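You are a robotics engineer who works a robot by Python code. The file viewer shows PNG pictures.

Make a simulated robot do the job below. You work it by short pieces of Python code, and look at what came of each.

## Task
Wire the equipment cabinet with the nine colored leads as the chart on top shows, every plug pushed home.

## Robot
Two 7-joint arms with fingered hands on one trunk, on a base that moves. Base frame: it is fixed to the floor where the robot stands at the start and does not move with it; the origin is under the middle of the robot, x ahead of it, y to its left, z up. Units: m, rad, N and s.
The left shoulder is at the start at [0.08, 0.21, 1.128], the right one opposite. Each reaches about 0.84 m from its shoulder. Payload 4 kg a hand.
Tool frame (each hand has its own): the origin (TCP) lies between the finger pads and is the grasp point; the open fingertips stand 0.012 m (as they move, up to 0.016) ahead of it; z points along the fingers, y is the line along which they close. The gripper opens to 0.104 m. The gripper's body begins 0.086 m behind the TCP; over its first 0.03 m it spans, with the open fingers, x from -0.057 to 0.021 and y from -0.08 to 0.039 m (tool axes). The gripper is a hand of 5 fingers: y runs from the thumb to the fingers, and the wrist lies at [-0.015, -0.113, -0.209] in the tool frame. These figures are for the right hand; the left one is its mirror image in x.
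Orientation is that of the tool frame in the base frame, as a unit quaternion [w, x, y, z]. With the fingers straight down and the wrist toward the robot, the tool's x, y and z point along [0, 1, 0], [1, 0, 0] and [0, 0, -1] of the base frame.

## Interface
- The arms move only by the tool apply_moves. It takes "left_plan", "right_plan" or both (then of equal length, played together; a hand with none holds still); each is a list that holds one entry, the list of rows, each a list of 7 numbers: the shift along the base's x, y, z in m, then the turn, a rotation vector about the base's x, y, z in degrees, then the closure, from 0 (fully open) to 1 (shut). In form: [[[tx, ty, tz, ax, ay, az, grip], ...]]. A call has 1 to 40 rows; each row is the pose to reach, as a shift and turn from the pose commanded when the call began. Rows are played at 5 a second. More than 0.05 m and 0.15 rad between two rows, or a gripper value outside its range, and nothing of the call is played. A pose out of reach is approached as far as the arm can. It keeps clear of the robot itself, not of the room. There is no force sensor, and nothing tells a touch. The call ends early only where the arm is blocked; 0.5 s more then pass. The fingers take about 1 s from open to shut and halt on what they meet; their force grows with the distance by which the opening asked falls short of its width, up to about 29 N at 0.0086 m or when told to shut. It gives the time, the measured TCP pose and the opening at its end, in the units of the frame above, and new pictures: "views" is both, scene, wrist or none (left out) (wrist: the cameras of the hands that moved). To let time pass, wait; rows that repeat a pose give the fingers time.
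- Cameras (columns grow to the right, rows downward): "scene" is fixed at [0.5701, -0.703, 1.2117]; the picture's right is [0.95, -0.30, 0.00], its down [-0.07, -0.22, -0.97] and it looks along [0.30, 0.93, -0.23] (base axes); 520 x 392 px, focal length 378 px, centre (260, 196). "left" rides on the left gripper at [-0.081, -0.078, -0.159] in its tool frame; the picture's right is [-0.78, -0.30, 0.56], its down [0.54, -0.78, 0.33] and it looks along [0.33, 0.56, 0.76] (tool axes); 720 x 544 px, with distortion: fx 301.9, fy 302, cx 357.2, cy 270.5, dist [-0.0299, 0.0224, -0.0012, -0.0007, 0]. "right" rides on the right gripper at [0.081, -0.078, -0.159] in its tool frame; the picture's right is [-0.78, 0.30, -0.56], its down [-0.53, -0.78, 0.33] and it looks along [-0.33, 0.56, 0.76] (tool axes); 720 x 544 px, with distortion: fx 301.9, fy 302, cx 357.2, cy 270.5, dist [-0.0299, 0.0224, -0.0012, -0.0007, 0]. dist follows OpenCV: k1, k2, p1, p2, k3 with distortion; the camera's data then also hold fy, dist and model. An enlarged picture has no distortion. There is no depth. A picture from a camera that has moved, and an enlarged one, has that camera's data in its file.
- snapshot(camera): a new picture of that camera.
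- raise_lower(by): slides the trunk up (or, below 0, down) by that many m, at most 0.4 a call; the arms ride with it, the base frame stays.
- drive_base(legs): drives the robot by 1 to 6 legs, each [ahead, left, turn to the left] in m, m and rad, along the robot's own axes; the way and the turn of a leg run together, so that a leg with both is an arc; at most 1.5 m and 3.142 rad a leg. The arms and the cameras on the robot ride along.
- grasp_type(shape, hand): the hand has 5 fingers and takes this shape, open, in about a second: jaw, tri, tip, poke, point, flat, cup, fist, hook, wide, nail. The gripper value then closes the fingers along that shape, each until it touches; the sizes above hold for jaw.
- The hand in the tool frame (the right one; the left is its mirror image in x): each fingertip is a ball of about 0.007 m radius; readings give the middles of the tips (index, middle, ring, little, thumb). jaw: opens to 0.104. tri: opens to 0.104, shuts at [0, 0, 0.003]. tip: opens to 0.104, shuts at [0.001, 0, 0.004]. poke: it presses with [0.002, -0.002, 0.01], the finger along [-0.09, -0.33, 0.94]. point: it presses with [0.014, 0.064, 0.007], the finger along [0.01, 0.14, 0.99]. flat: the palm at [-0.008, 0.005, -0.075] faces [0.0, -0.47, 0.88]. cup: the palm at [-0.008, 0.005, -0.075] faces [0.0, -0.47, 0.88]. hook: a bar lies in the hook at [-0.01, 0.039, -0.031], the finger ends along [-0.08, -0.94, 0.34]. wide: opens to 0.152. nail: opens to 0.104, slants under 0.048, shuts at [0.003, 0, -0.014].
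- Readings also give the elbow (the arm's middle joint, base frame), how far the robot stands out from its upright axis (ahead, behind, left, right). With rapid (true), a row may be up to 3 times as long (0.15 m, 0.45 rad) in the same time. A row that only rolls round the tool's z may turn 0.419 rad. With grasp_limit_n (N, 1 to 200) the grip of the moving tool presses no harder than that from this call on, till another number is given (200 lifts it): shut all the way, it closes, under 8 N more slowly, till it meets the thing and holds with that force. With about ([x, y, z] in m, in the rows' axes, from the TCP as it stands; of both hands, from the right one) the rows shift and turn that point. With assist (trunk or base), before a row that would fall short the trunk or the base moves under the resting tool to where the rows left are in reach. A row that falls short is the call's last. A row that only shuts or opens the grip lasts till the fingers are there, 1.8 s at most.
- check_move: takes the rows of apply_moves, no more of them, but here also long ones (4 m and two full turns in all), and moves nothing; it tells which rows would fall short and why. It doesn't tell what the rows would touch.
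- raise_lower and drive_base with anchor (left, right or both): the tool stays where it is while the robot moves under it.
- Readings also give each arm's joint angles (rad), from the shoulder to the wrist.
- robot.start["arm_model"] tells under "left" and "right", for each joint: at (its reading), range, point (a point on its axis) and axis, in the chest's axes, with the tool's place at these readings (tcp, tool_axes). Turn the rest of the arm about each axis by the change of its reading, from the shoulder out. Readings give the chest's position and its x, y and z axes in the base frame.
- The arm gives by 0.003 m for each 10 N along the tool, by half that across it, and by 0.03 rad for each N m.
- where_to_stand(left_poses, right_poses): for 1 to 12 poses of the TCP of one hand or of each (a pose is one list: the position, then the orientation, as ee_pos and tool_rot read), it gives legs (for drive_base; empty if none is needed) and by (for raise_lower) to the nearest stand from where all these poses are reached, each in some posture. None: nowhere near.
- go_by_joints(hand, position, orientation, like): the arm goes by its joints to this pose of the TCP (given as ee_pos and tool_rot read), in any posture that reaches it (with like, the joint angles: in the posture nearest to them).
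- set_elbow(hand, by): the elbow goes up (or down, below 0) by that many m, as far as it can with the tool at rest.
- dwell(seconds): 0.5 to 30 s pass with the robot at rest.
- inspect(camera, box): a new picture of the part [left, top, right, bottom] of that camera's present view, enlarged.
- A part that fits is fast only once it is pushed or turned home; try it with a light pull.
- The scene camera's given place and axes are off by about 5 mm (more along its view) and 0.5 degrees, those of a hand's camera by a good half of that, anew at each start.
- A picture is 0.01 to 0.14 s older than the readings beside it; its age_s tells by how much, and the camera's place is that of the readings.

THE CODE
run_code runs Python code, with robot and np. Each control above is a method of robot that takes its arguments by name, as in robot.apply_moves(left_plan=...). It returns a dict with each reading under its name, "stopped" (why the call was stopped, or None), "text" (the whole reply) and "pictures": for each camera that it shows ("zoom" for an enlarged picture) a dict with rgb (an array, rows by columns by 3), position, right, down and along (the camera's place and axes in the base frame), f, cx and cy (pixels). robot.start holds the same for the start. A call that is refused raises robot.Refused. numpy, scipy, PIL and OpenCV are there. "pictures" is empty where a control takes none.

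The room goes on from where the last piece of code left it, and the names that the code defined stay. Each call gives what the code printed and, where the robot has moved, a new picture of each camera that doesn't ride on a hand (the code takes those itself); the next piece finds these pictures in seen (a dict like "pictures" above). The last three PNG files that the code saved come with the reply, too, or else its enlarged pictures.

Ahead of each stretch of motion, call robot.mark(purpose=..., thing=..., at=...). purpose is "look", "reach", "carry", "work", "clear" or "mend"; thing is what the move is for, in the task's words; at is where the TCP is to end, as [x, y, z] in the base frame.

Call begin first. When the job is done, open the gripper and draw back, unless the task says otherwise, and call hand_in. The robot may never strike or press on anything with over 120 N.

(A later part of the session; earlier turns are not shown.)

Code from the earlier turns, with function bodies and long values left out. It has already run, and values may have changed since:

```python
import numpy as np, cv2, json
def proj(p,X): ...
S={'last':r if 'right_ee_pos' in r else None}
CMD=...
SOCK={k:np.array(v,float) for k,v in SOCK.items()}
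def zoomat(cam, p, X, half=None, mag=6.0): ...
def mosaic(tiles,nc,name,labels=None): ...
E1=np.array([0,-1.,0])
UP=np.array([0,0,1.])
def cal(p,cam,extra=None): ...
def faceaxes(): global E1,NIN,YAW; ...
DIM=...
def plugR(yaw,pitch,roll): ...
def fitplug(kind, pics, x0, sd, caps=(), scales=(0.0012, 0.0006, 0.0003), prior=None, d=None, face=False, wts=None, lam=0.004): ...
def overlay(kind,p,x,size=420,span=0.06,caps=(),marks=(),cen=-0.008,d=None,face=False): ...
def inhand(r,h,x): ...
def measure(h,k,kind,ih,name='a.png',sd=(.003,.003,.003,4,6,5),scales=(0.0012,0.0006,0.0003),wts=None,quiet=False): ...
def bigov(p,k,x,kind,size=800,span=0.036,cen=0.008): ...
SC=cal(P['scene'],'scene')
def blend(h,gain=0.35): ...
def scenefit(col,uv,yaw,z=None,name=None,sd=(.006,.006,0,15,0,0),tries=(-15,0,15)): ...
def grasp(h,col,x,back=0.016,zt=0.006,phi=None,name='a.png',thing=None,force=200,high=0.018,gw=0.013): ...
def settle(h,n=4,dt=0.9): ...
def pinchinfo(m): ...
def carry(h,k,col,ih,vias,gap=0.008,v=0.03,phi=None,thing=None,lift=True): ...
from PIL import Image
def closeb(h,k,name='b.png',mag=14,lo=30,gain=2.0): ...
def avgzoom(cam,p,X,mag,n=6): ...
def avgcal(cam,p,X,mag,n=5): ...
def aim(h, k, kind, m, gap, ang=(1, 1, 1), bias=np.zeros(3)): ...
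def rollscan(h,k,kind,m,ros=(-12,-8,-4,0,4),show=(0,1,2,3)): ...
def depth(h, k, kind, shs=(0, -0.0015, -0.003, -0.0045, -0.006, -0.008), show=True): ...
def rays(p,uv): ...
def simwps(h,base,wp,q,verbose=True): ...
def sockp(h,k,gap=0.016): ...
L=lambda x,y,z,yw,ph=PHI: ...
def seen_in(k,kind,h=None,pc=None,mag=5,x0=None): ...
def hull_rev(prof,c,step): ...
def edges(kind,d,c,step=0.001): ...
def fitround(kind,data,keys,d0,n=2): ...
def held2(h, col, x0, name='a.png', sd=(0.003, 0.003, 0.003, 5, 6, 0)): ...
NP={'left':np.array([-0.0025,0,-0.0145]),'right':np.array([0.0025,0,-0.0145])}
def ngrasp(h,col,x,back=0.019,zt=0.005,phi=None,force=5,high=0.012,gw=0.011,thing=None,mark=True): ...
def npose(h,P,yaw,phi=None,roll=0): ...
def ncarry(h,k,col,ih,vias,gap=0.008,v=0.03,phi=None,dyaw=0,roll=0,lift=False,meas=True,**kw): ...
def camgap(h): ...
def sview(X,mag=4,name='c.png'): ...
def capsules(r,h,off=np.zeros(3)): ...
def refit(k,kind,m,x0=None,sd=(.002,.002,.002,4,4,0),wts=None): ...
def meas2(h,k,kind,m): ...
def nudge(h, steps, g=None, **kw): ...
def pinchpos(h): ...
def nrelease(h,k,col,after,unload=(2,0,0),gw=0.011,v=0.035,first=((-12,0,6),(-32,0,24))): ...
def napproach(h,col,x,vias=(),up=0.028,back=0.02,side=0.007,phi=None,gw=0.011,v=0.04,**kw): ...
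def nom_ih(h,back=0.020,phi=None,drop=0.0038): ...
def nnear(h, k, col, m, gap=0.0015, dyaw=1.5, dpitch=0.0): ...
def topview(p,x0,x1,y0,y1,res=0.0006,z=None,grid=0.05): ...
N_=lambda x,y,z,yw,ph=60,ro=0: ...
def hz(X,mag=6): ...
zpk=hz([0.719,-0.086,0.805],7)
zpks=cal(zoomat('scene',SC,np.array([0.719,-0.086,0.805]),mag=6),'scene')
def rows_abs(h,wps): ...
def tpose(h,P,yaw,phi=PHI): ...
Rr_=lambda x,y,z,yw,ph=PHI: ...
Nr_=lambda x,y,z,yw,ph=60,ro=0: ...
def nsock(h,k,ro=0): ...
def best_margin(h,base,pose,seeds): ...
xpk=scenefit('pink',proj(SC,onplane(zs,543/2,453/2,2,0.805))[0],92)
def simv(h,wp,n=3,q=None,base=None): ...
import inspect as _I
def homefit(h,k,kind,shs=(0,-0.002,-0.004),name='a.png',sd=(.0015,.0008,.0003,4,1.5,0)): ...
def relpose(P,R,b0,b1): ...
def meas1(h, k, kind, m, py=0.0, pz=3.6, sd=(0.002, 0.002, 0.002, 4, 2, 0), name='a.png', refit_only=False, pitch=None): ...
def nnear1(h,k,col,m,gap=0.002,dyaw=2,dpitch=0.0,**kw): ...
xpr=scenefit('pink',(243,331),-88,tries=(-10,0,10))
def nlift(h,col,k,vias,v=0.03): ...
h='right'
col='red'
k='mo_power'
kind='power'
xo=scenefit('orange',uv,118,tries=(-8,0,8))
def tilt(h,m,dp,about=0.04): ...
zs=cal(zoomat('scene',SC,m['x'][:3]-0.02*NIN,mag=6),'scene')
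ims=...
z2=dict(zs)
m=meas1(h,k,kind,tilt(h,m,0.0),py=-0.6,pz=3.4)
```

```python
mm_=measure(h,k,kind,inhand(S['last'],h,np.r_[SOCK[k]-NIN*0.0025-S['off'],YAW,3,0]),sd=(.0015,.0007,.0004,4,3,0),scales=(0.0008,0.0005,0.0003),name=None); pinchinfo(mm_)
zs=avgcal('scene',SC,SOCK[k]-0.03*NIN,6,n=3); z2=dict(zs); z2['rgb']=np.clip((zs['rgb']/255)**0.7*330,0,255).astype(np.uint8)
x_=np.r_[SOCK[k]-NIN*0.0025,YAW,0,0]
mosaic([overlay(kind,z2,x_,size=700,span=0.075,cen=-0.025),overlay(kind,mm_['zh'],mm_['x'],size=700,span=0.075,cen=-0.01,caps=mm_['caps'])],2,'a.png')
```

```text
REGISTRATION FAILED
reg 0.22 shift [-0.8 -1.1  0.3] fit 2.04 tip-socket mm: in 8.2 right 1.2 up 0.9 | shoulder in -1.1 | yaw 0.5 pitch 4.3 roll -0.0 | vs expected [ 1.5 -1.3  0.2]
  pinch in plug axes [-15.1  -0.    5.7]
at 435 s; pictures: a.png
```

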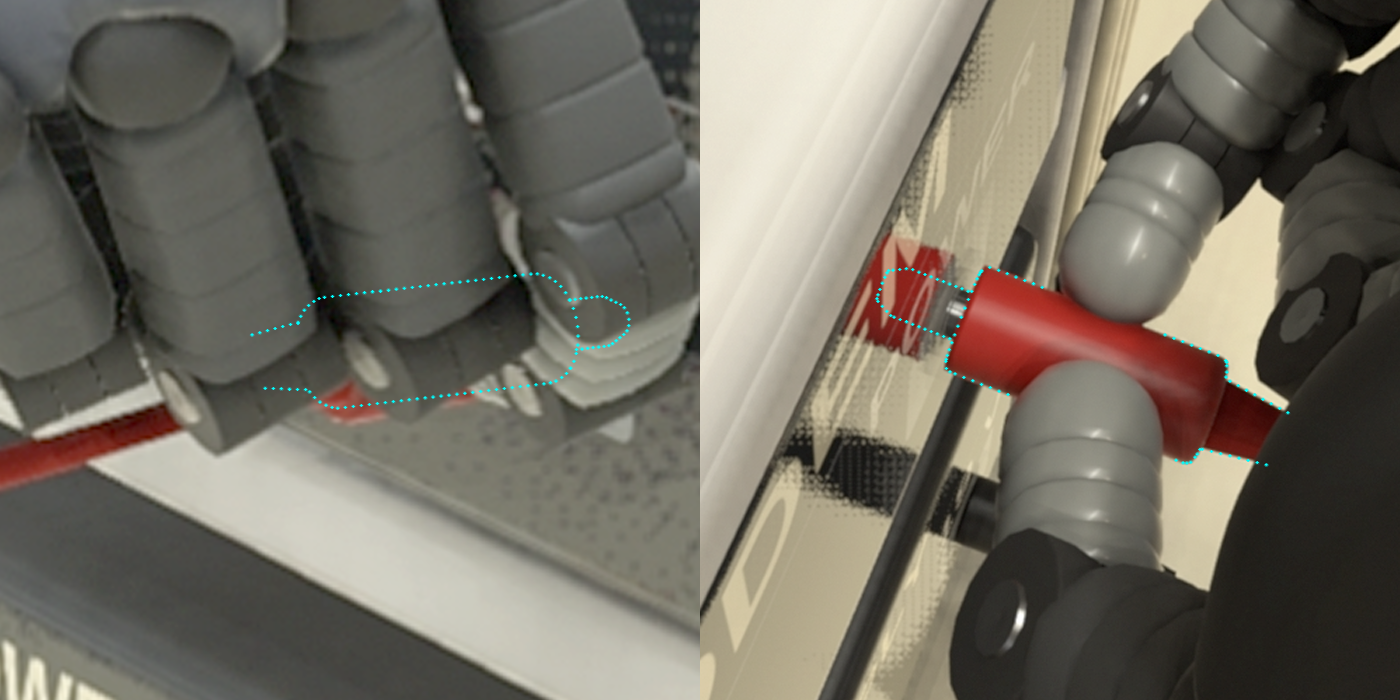

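```python
r=nudge(h,[(0.2,0,1.2,0.3),(1.2,-0.2,1.8,0.6),(2.6,-0.5,1.9,0.9),(4.0,-0.8,1.9,1.2)],grasp_limit_n=26)
closeb(h,k,mag=8,lo=20,gain=1.6)
```

```text
right t 436.4 stopped None pos [1.0612 0.0097 0.9516] pos-cmd mm [-7.  -3.9 -0.8] rot deg [-0.05  0.28 -0.25] w 0.0045
   tips [0.004, 0.0077, -0.013] [0.0023, -0.0121, -0.0146] q [-0.159, 1.36, 1.189, 0.99, -1.566, -1.038, 1.307] elbow [0.6765, 0.2586, 1.0579] chest [0.2864, 0.2823, 1.1293]
   > right joints allow a turn about the tool's z of: [0.873, -3.142]
at 436 s; pictures: scene, b.png
```

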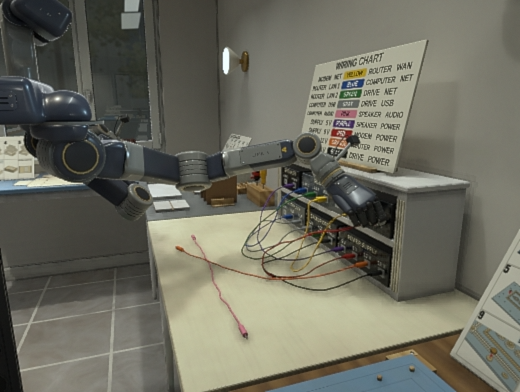

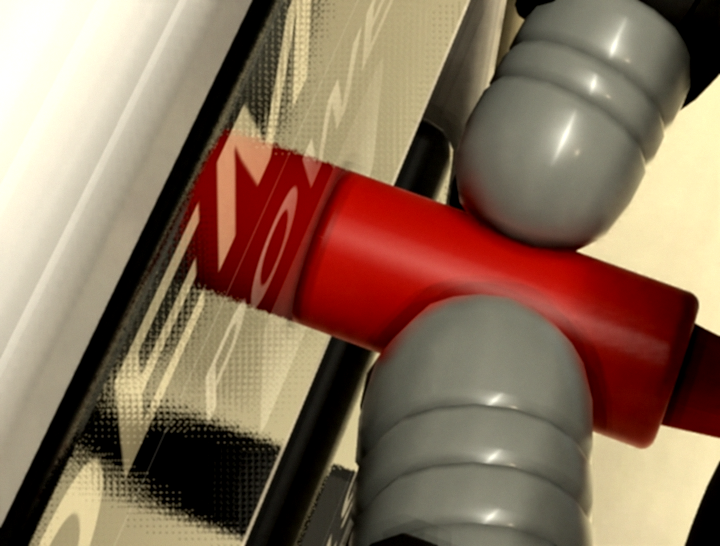

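```python
r=nudge(h,[(-3.5,1.7,-0.4),(-7,3.4,-0.8),(-10.3,5.0,-1.1)],grasp_limit_n=20)
closeb(h,k,mag=8,lo=20,gain=1.6)
uv=proj(SC,(xo[:3]-0.012*plugR(*xo[3:])[:,0])[None])[0]; xo2=scenefit('orange',uv,xo[3],tries=(-8,0,8)); mosaic([S['ov']],1,'a.png'); sview([0.8,0.25,0.85],mag=2.6)
```

```text
right t 437.4 stopped None pos [1.061  0.0092 0.9509] pos-cmd mm [ 2.9  1.1 -0.4] rot deg [-0.16  0.02  0.2 ] w 0.004
   tips [0.004, 0.0077, -0.013] [0.0039, -0.0133, -0.0141] q [-0.175, 1.354, 1.194, 1.033, -1.541, -1.026, 1.271] elbow [0.6734, 0.2603, 1.0578] chest [0.2886, 0.2846, 1.1299]
   > right joints allow a turn about the tool's z of: [1.047, -3.142]
orange [  0.6385   0.4031   0.8054 116.3282   0.       0.    ] 1.06
at 437 s; pictures: scene, b.png, a.png, c.png
```

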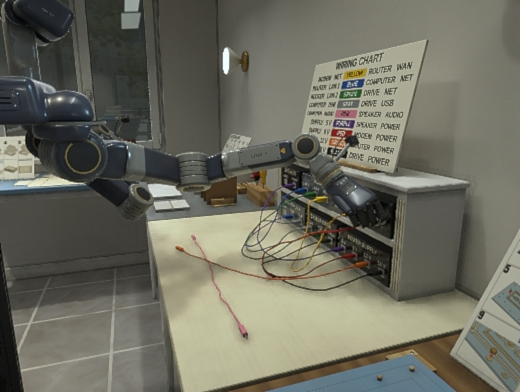

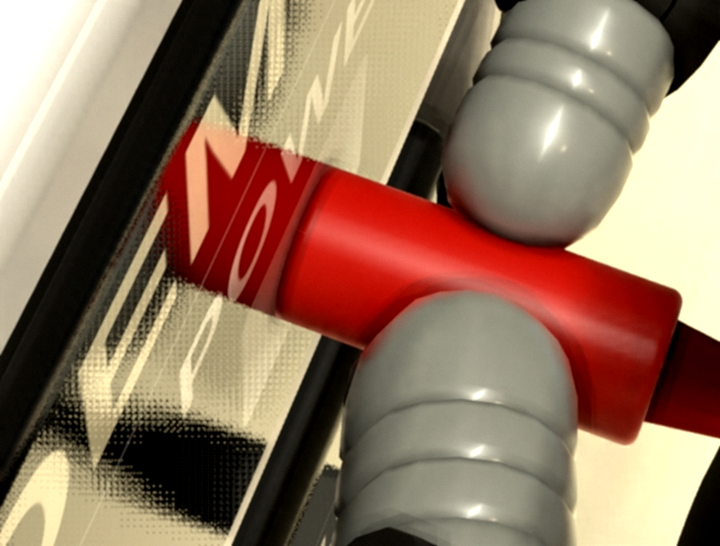

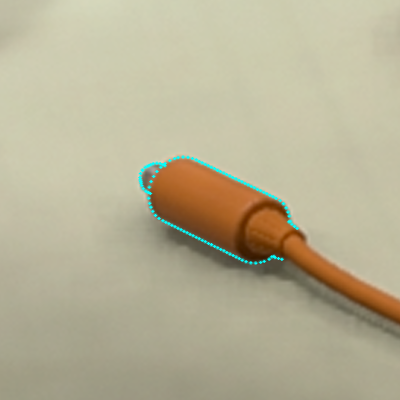

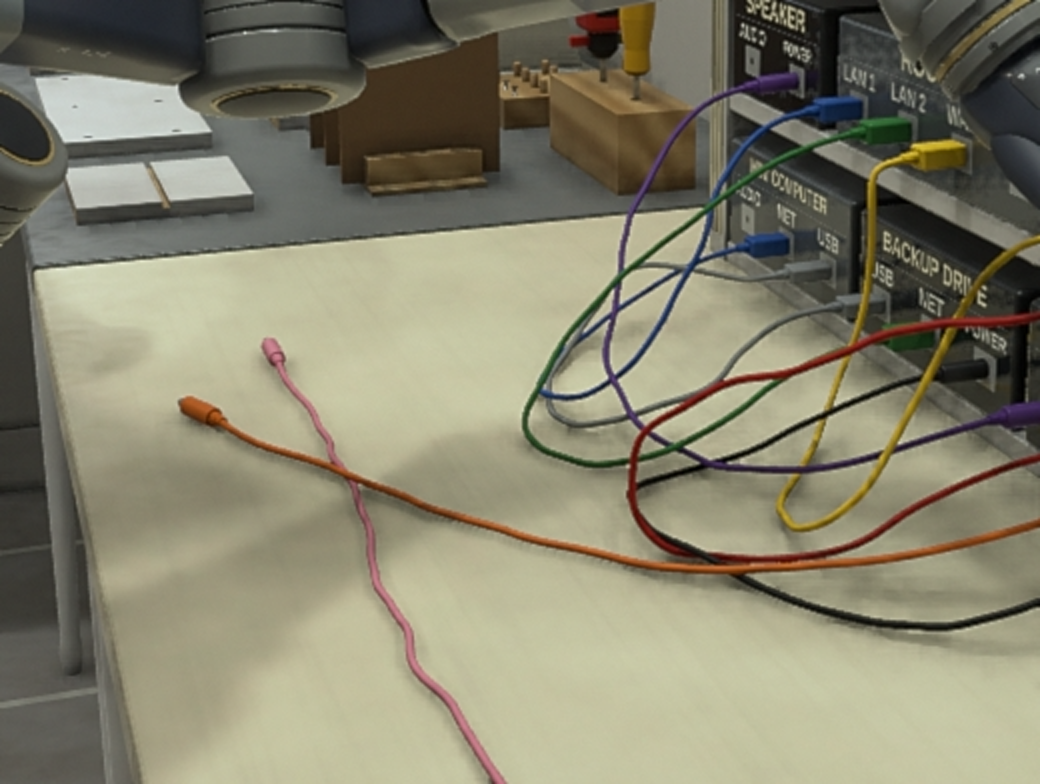

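```python
c=CMD[h]; Go=xo2[:3]-0.02*plugR(xo2[3],0,0)[:,0]
vias=[((0.94,0.04,1.02),12),((0.79,0.24,0.985),58),((0.68,0.355,0.895),102)]
simv(h,[(c['p'],c['R']),(c['p']-NIN*0.032+UP*0.024,c['R'])]+[npose(h,*v) for v in vias]+[npose(h,Go,xo2[3])],n=2)
r=nrelease(h,k,col,vias,unload=(2.5,0,0),v=0.04)
x_,ov=seen_in('mo_power','power')
uv=proj(SC,(xo2[:3]-0.012*plugR(*xo2[3:])[:,0])[None])[0]; xo3=scenefit('orange',uv,xo2[3],tries=(-8,0,8)); mosaic([ov[0],cv2.resize(S['ov'],(450,450))],2,'a.png')
```

```text
[1.042 0.007 0.963] err 0.0000 margin 0.86 [-0.18  1.3   1.09  1.12 -1.43 -1.11  1.21] elbow [0.669 0.262 1.04 ] rel [ 0.36 -0.14]
[1.026 0.007 0.975] err 0.0000 margin 0.85 [-0.21  1.29  1.06  1.21 -1.39 -1.16  1.15] elbow [0.664 0.267 1.036] rel [ 0.35 -0.14]
[0.986 0.024 0.991] err 0.0000 margin 0.82 [-0.34  1.29  1.09  1.43 -1.35 -1.18  0.96] elbow [0.642 0.297 1.037] rel [ 0.34 -0.1 ]
[0.945 0.041 1.006] err 0.0000 margin 0.80 [-0.46  1.33  1.13  1.63 -1.35 -1.2   0.79] elbow [0.62  0.325 1.048] rel [ 0.33 -0.07]
[0.869 0.143 0.989] err 0.0000 margin 0.56 [-0.83  1.32  1.26  2.01 -1.14 -1.21  0.33] elbow [0.527 0.382 1.049] rel [0.26 0.02]
[0.793 0.244 0.971] err 0.0000 margin 0.33 [-1.19  1.32  1.36  2.23 -0.97 -1.27  0.05] elbow [0.425 0.4   1.049] rel [0.17 0.06]
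[0.736 0.302 0.926] err 0.0000 margin 0.24 [-1.37  1.29  1.6   2.32 -0.64 -1.33 -0.31] elbow [0.374 0.395 1.045] rel [0.12 0.07]
[0.679 0.36  0.881] err 0.0000 margin 0.28 [-1.47  1.35  1.87  2.29 -0.41 -1.36 -0.7 ] elbow [0.345 0.394 1.069] rel [0.09 0.08]
[0.662 0.375 0.836] err 0.0000 margin 0.36 [-1.46  1.34  2.05  2.21 -0.26 -1.34 -0.91] elbow [0.35  0.396 1.069] rel [0.09 0.08]
[0.645 0.39  0.792] err 0.0000 margin 0.40 [-1.46  1.26  2.17  2.1  -0.14 -1.35 -1.03] elbow [0.35  0.391 1.048] rel [0.09 0.08]
right t 441.9 stopped None pos [0.6776 0.3606 0.881 ] pos-cmd mm [-1.3  0.6 -0.2] rot deg [-0.01  0.15 -0.02] w 0.0226
   tips [0.003, 0.019, -0.0134] [0.0033, -0.0188, -0.0139] q [-1.552, 1.045, 1.735, 2.281, -0.321, -1.47, -0.389] elbow [0.3329, 0.3542, 0.9771] chest [0.2864, 0.2843, 1.1269]
   > right joints allow a turn about the tool's z of: [3.84, -4.189]
mo_power fit 1.09 in -0.3 right 0.2 up 0.1 yaw 0.8 pitch 2.0 roll 0.0
orange [  0.6385   0.403    0.8054 116.4579   0.       0.    ] 1.07
at 442 s; pictures: scene, a.png
```

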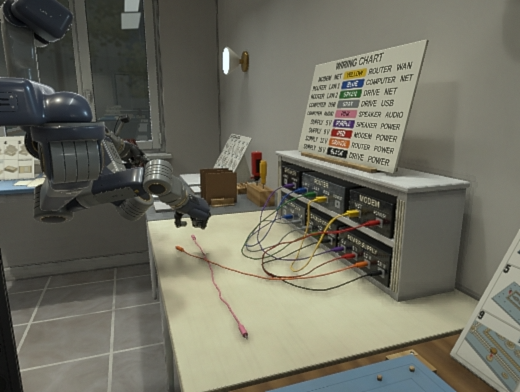

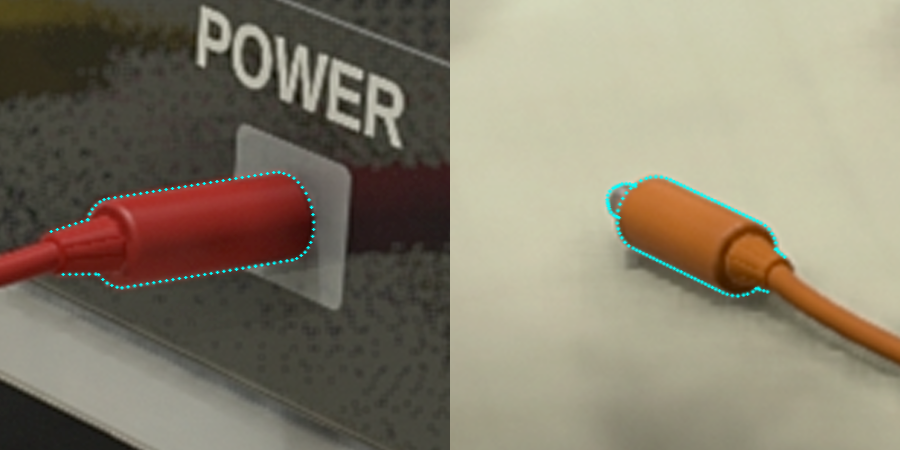

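```python
col='orange'; k='rt_power'
x=napproach(h,col,xo3); print(x-xo3); sview([0.67,0.37,0.82],mag=6)
```

```text
right t 443.1 stopped None pos [0.6391 0.3871 0.8122] pos-cmd mm [ 0.2  0.6 -1.4] rot deg [-0.06 -0.13  0.19] w 0.0226
   tips [0.003, 0.019, -0.0134] [0.0033, -0.0188, -0.0139] q [-1.702, 0.929, 1.988, 2.159, -0.037, -1.424, -0.585] elbow [0.3035, 0.3216, 0.9577] chest [0.2863, 0.2843, 1.1271]
   > right joints allow a turn about the tool's z of: [1.222, -1.571]
orange lying [  0.6394   0.4025   0.8054 117.3848  -0.1964   0.    ] fit 1.29 moved [ 0.9 -0.5  0. ]
[ 0.0009 -0.0005  0.      0.927  -0.1964  0.    ]
at 443 s; pictures: scene, a.png, c.png
```

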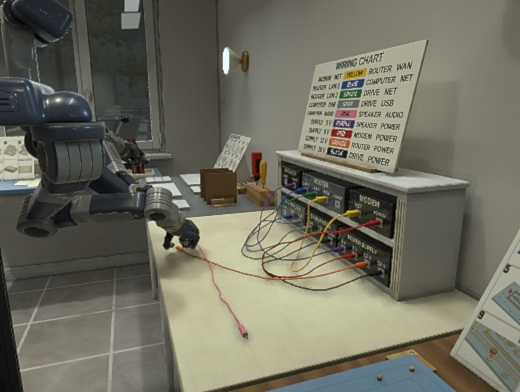

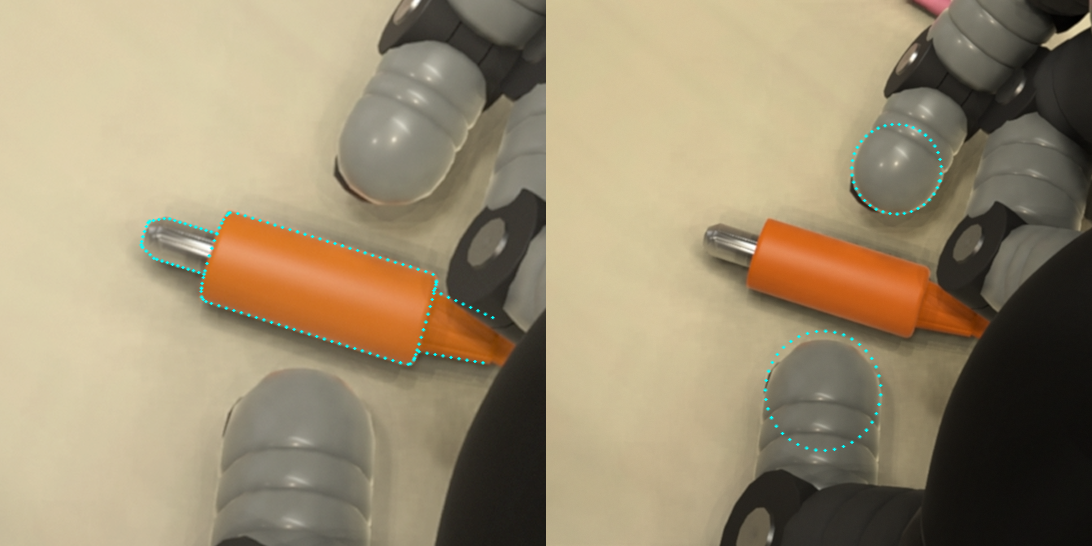

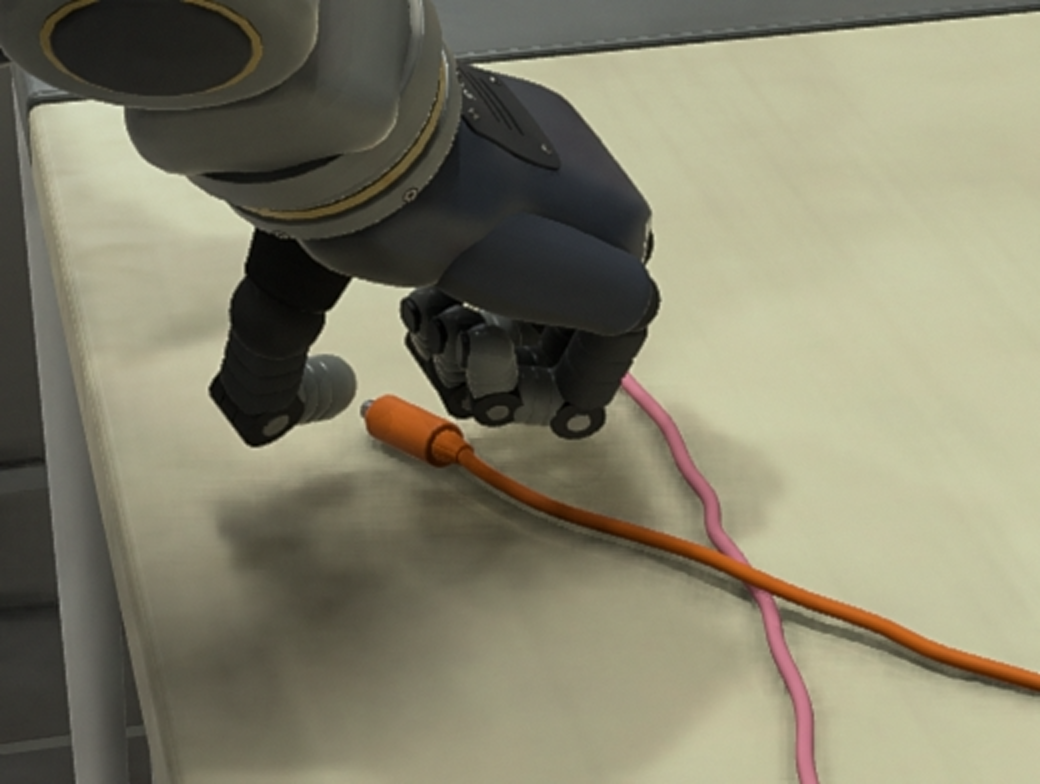

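```python
x[3]=116.9; blend(h,0.4); r=ngrasp(h,col,x,back=0.021,high=0.011)
p,_=settle(h); z=zoomat(h,cal(p,h),np.array(S['last'][h+'_ee_pos'])+CMD[h]['R']@NP[h],mag=4); Image.fromarray(z['rgb']).save('a.png')
c=CMD[h]; vias=[((0.665,0.375,0.87),102),((0.77,0.28,0.95),52),((0.94,0.20,0.985),8,60,6)]
simv(h,[(c['p'],c['R'])]+[npose(h,*v) for v in vias]+[npose(h,SOCK[k]-NIN*0.012,YAW,62,6)],n=2);
```

```text
right t 445.1 stopped None pos [0.6474 0.3901 0.7939] pos-cmd mm [0.8 1.8 3.3] rot deg [ 0.04 -0.13  0.16] w 0.0138
   tips [0.0032, 0.0119, -0.0139] [0.0028, -0.016, -0.0147] q [-1.681, 0.897, 2.009, 2.093, 0.003, -1.395, -0.607] elbow [0.3096, 0.317, 0.9444] chest [0.2859, 0.2842, 1.1272]
   > right joints allow a turn about the tool's z of: [1.222, -3.84]
[0.655 0.384 0.823] err 0.0000 margin 0.35 [-1.51  1.31  2.09  2.18 -0.21 -1.29 -0.88] elbow [0.335 0.389 1.06 ] rel [0.08 0.08]
[0.664 0.38  0.856] err 0.0000 margin 0.31 [-1.54  1.45  2.03  2.25 -0.34 -1.18 -0.81] elbow [0.326 0.393 1.102] rel [0.07 0.09]
[0.719 0.332 0.896] err 0.0000 margin 0.28 [-1.55  1.48  1.84  2.29 -0.62 -0.95 -0.34] elbow [0.321 0.392 1.106] rel [0.06 0.09]
[0.773 0.284 0.936] err 0.0000 margin 0.37 [-1.48  1.39  1.57  2.19 -1.14 -0.92  0.36] elbow [0.342 0.394 1.074] rel [0.09 0.08]
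[0.859 0.243 0.954] err 0.0000 margin 0.68 [-1.13  1.29  1.35  1.88 -1.4  -1.09  0.86] elbow [0.442 0.398 1.042] rel [0.18 0.06]
[0.945 0.202 0.971] err 0.0000 margin 0.73 [-0.76  1.33  1.18  1.44 -1.61 -1.28  1.35] elbow [0.547 0.373 1.049] rel [0.27 0.  ]
[1.    0.2   0.958] err 0.0000 margin 0.69 [-0.56  1.33  1.11  1.14 -1.59 -1.31  1.52] elbow [0.597 0.343 1.048] rel [ 0.31 -0.04]
[1.056 0.198 0.946] err 0.0000 margin 0.65 [-0.34  1.37  1.    0.75 -1.56 -1.36  1.73] elbow [0.647 0.299 1.058] rel [ 0.35 -0.1 ]
at 445 s; pictures: scene, a.png
```

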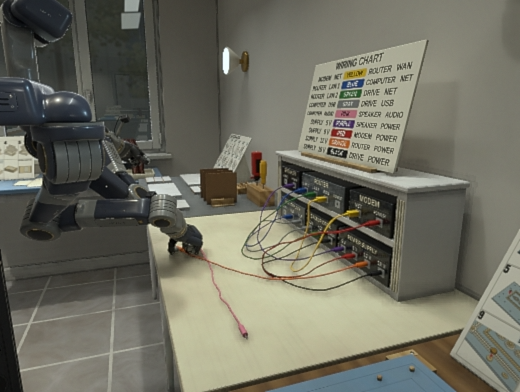

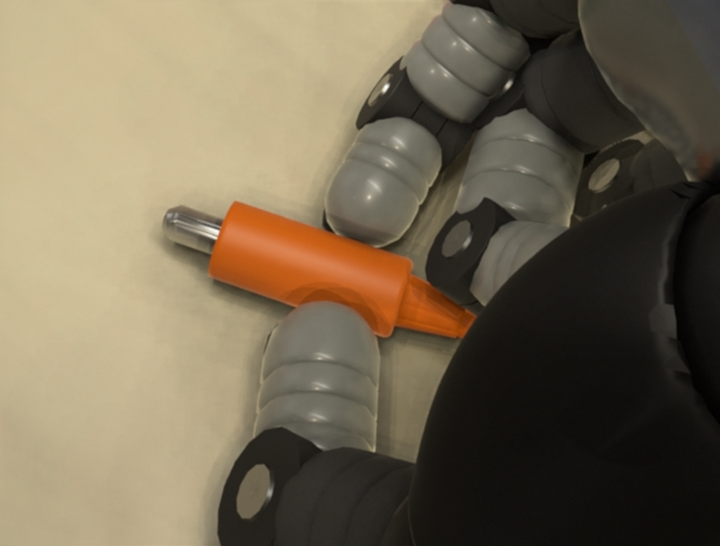

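```python
IH=nom_ih(h,0.0205)
m=ncarry(h,k,col,IH,[((0.665,0.375,0.87),102),((0.77,0.28,0.95),52),((0.94,0.205,0.982),6)],gap=0.010,dyaw=-3,lift=True,grasp_limit_n=20,v=0.035)
```

```text
right t 450.3 stopped None pos [1.0297 0.1986 0.9512] pos-cmd mm [0.8 2.  1.7] rot deg [-0.32  0.09 -0.04] w 0.0052
   tips [0.0041, 0.0091, -0.0123] [0.004, -0.012, -0.0148] q [-0.513, 1.44, 1.3, 0.881, -1.981, -1.241, 1.81] elbow [0.612, 0.3373, 1.0851] chest [0.2879, 0.2856, 1.1291]
   > right joints allow a turn about the tool's z of: [0.873, -0.873]
reg 0.58 shift [-0.7 -0.4 -0. ] fit 1.81 tip-socket mm: in -10.3 right -1.5 up 3.0 | shoulder in -19.6 | yaw -4.9 pitch 2.2 roll -0.4 | vs expected [1.  0.4 1. ]
  pinch in plug axes [-19.6   0.4   3.6]
  camera centre 41.2 mm from the face, y 0.276 z 1.126
at 450 s; pictures: scene, a.png
```

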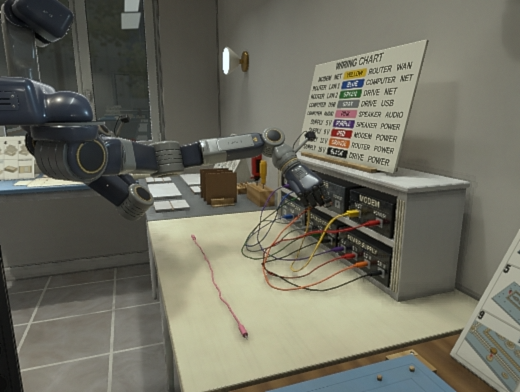

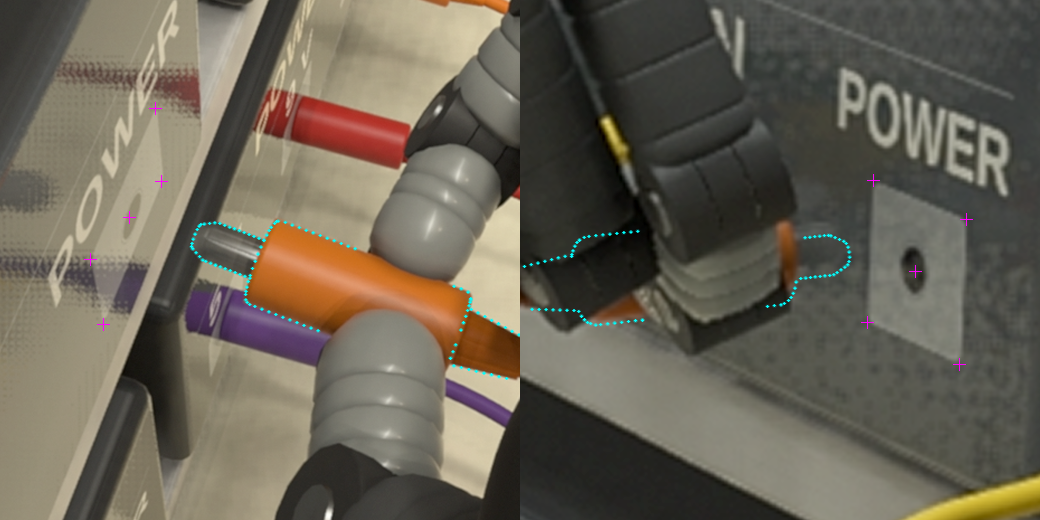

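```python
def sceneov(m,kind,cen=-0.008,span=0.06,name='a.png',n=4,fit=True):
    zs=avgcal('scene',SC,m['x'][:3]-0.008*NIN,6,n=n)
    if fit:
        x,sc=fitplug(kind,[m['zh'],zs],m['x'],(.002,.002,.002,4,6,0),m['caps'],face=True,scales=(0.0008,0.0005,0.0003)); d=x[:3]+plugR(*x[3:])[:,0]*DIM[kind]['l']-SOCK[k]
        print('fit %.2f tip in %.1f right %.1f up %.1f yaw %.1f pitch %.1f'%(sc,d@NIN*1e3,d@E1*1e3,d[2]*1e3,x[3]-YAW,x[4]))
    else: x=m['x']
    z2=dict(zs); z2['rgb']=np.clip((zs['rgb'].astype(np.float32)-25)*2.4,0,255).astype(np.uint8)
    mosaic([overlay(kind,z2,x,size=1000,span=span,cen=cen)],1,name); return x
x_=sceneov(m,kind)
```

```text
fit 1.80 tip in -10.4 right -1.5 up 2.9 yaw -5.1 pitch 1.8
at 450 s; pictures: a.png
```

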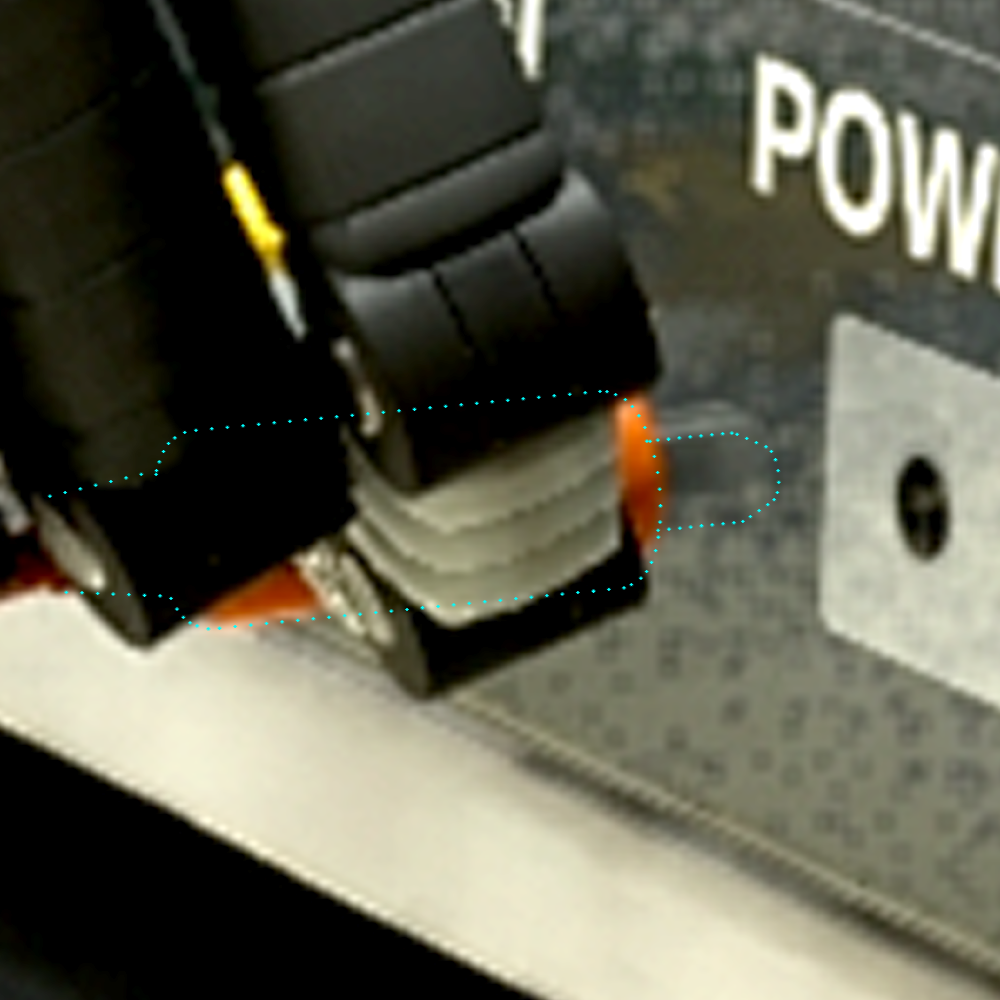

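```python
m=tilt(h,m,2.6,0.029)
m=nnear(h,k,col,m,gap=0.002,dpitch=-2.0,dyaw=1.5); x_=sceneov(m,kind,name='c.png',fit=False)
```

```text
tip in -10.4 right -2.3 up 4.7
near dT mm [ 8.  -2.7 -3.8] turn [-0.1  2.   1.8]
right t 451.2 stopped None pos [1.0372 0.1951 0.9467] pos-cmd mm [-0.   0.5  0.4] rot deg [-0.29  0.09  0.2 ] w 0.0052
   tips [0.003, 0.0088, -0.0131] [0.004, -0.012, -0.0148] q [-0.468, 1.452, 1.307, 0.827, -1.972, -1.243, 1.768] elbow [0.6261, 0.3295, 1.0875] chest [0.2882, 0.2854, 1.1291]
   > right joints allow a turn about the tool's z of: [0.698, -0.873]
reg 0.42 shift [-0.1 -0.9  0.4] fit 1.92 tip-socket mm: in -1.7 right 0.0 up -1.5 | shoulder in -10.9 | yaw -1.4 pitch 2.1 roll -0.3 | vs expected [-0.1  0.5 -0. ]
  pinch in plug axes [-20.    0.    3.1]
  camera centre 28.5 mm from the face, y 0.272 z 1.121
at 451 s; pictures: scene, a.png, b.png, c.png
```

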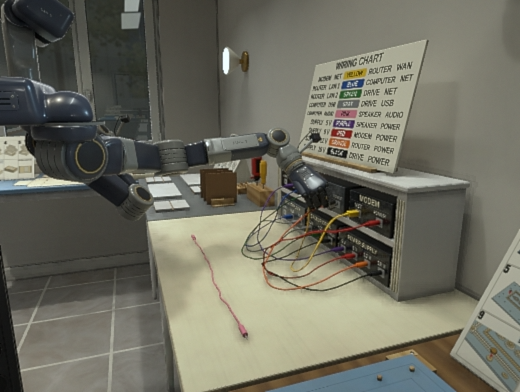

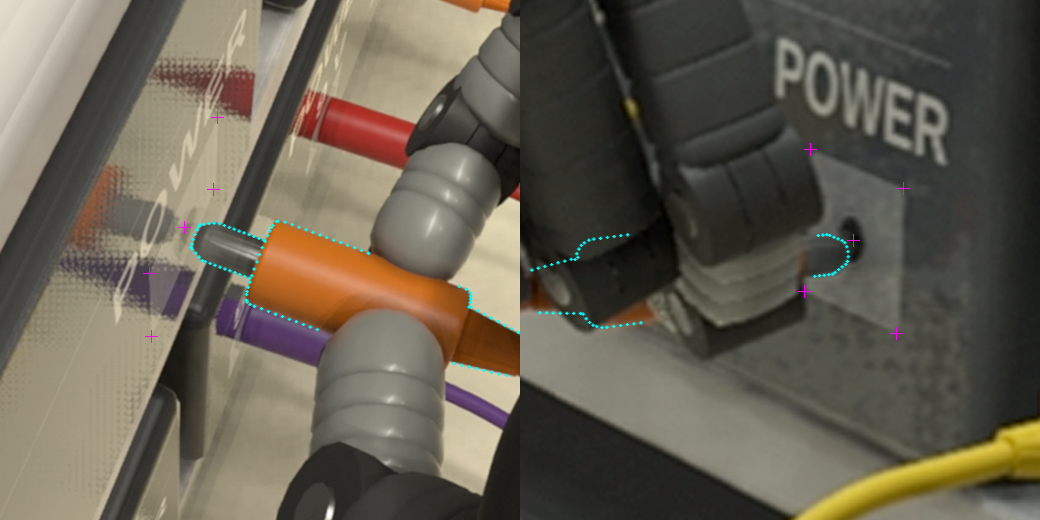

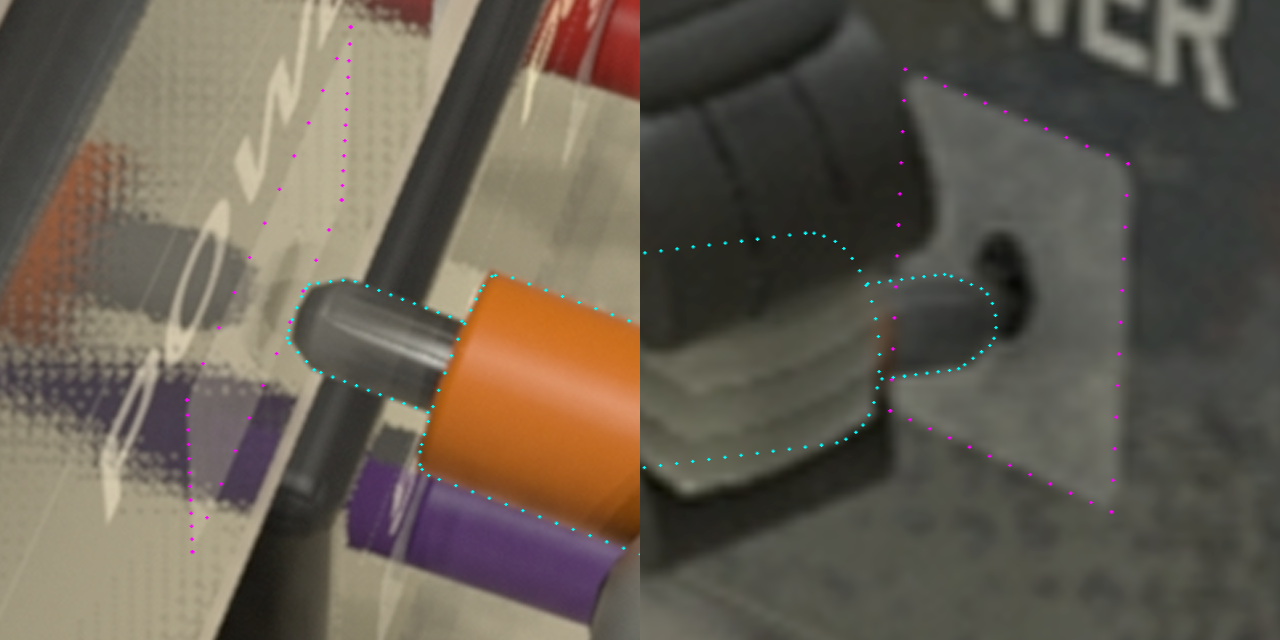

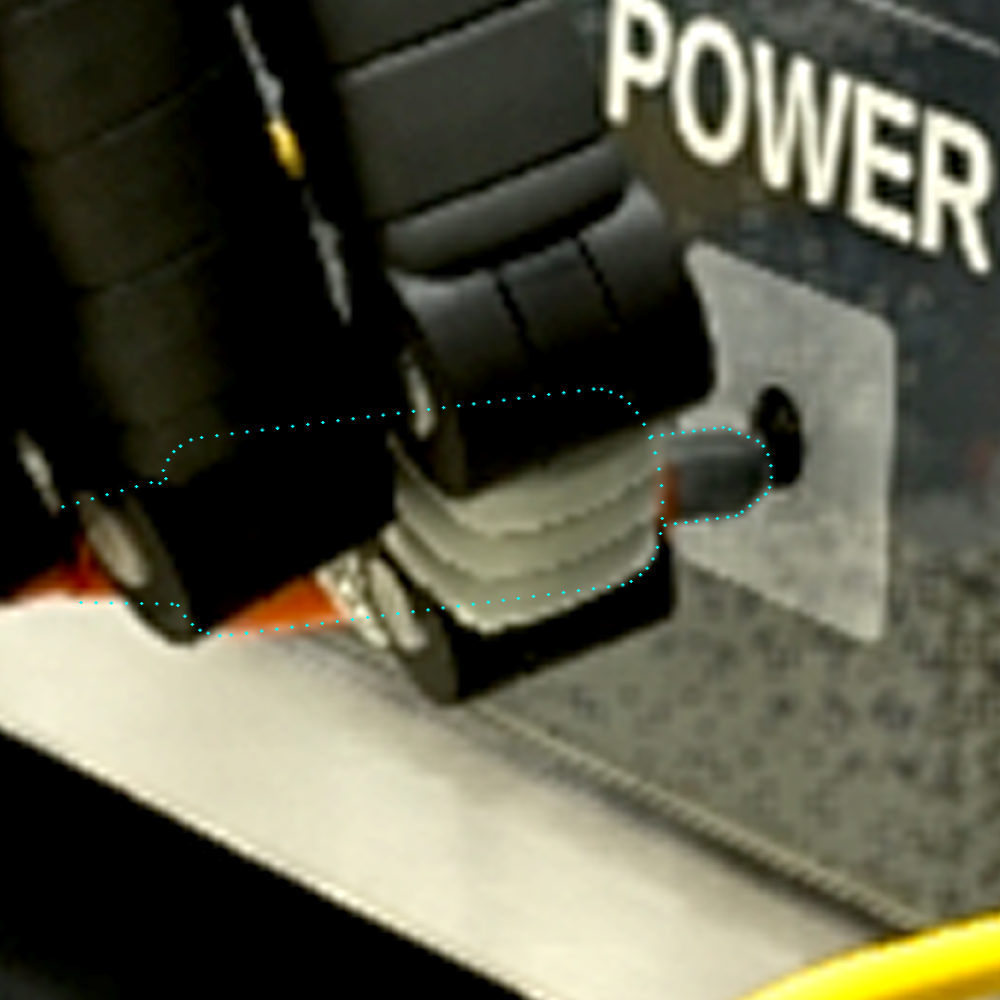

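```python
r=nudge(h,[(0.4,0.2,1.5),(1.6,0.2,1.7),(3.1,0.1,1.7),(4.6,-0.2,1.8),(6.2,-0.5,2.0)])
closeb(h,k,mag=8,lo=20,gain=1.6); m=measure(h,k,kind,m['ih'],sd=(.003,.003,.003,4,4,0),scales=(0.0016,0.001,0.0006,0.0003)); pinchinfo(m); camgap(h)
```

```text
right t 452.7 stopped None pos [1.0428 0.1943 0.9486] pos-cmd mm [-0.6 -1.   0.3] rot deg [-0.26  0.23  0.09] w 0.0055
   tips [0.0049, 0.0093, -0.0128] [0.0026, -0.012, -0.0144] q [-0.445, 1.466, 1.323, 0.785, -1.997, -1.246, 1.787] elbow [0.628, 0.3276, 1.0917] chest [0.2868, 0.2846, 1.1292]
   > right joints allow a turn about the tool's z of: [0.524, -0.873]
REGISTRATION FAILED
reg 0.29 shift [-0.1 -0.9  0.4] fit 1.83 tip-socket mm: in 4.0 right -1.0 up 1.3 | shoulder in -5.3 | yaw 0.6 pitch 2.4 roll -0.3 | vs expected [-0.8  0.7 -0. ]
  pinch in plug axes [-18.8  -0.3   3. ]
  camera centre 21.9 mm from the face, y 0.272 z 1.124
at 453 s; pictures: scene, b.png, a.png
```

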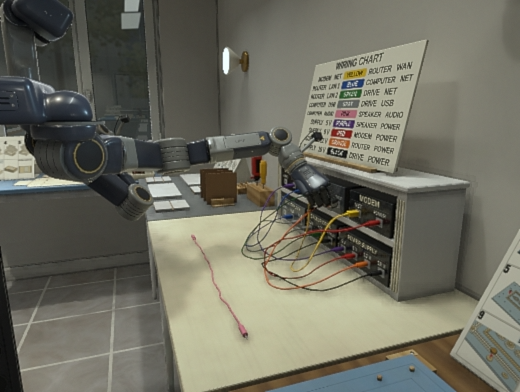

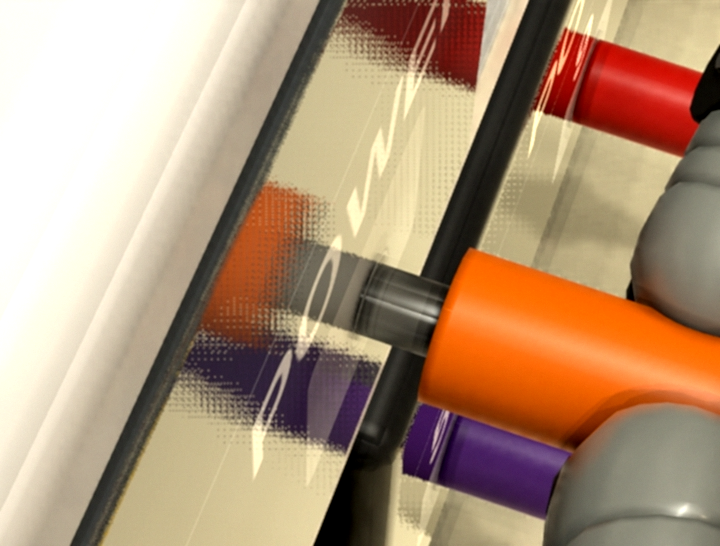

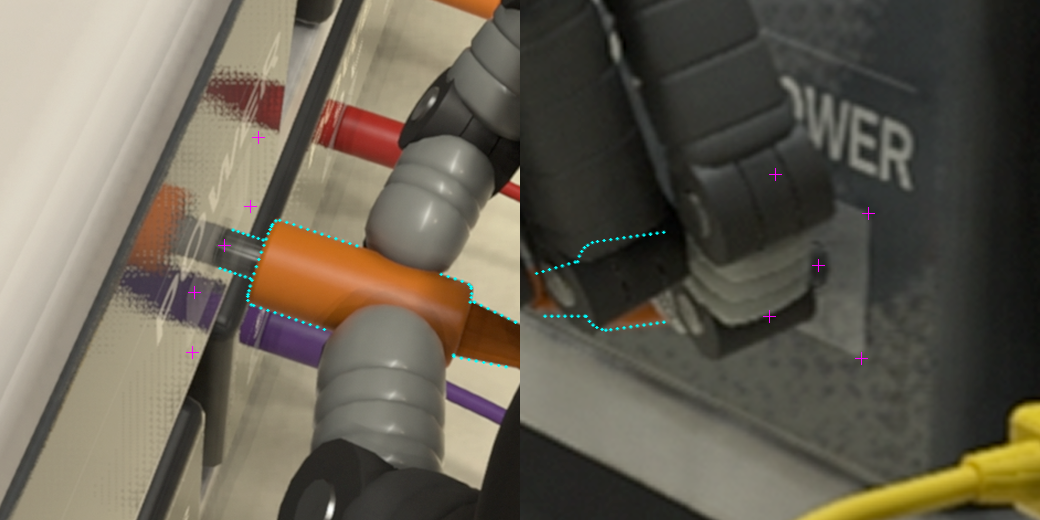

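```python
r=nudge(h,[(1.5,-0.4,0.8,0.7),(4,-1.0,1.5,1.5),(6.5,-1.6,2.0,2.2),(9,-2.2,2.3,2.8),(11.5,-2.7,2.5,3.3),(13.5,-3.0,2.6,3.6)],grasp_limit_n=24)
closeb(h,k,mag=8,lo=20,gain=1.6)
```

```text
right t 454.4 stopped None pos [1.052  0.1942 0.9496] pos-cmd mm [-5.6 -4.8 -1.6] rot deg [-0.26  0.49 -0.36] w 0.0052
   tips [0.0026, 0.0091, -0.0125] [0.0008, -0.0113, -0.0157] q [-0.435, 1.449, 1.299, 0.761, -1.988, -1.216, 1.852] elbow [0.6343, 0.3241, 1.0875] chest [0.2862, 0.2842, 1.1308]
   > right joints allow a turn about the tool's z of: [0.524, -0.873]
at 454 s; pictures: scene, b.png
```

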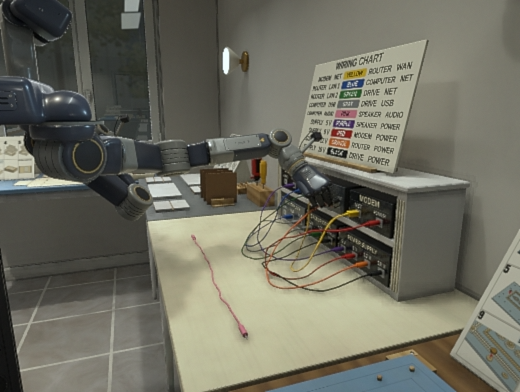

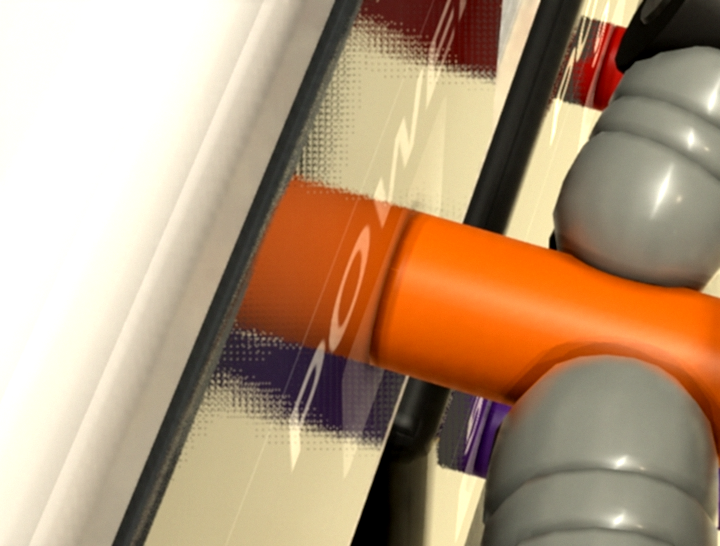

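```python
r=nudge(h,[(-3.3,1.7,-0.3),(-6.5,3.4,-0.6),(-9.5,5.0,-0.8)],grasp_limit_n=20)
closeb(h,k,mag=8,lo=20,gain=1.6)
uv=proj(SC,(xpk[:3]-0.012*plugR(*xpk[3:])[:,0])[None])[0]; xp=scenefit('pink',uv,xpk[3],tries=(-8,0,8)); o1=S['ov']
uv=proj(SC,(xpr[:3]-0.012*plugR(*xpr[3:])[:,0])[None])[0]; xq=scenefit('pink',uv,xpr[3],tries=(-8,0,8)); mosaic([o1,S['ov']],2,'a.png')
print(type(zpk),type(zpks), zpk['position'] if isinstance(zpk,dict) else None); mosaic([zpk['rgb'][:392,:],zpks['rgb']] if zpk['rgb'].shape[0]==392 else [cv2.resize(zpk['rgb'],(720,546)),cv2.resize(zpks['rgb'],(720,546))],2,'c.png')
```

```text
right t 455.3 stopped None pos [1.0512 0.1949 0.9482] pos-cmd mm [ 2.9  1.4 -2.2] rot deg [-0.22  0.16  0.36] w 0.0047
   tips [0.0038, 0.0089, -0.013] [0.0031, -0.0114, -0.015] q [-0.463, 1.44, 1.302, 0.822, -1.972, -1.192, 1.815] elbow [0.6262, 0.3272, 1.0823] chest [0.2901, 0.2847, 1.13]
   > right joints allow a turn about the tool's z of: [0.698, -0.873]
pink [ 0.6977  0.4994  0.805  92.3817  0.      0.    ] 1.02
pink [  0.7192  -0.1046   0.805  -91.5872   0.       0.    ] 0.80
<class 'dict'> <class 'dict'> [0.6741 0.1058 0.991 ]
at 455 s; pictures: scene, b.png, a.png, c.png
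```

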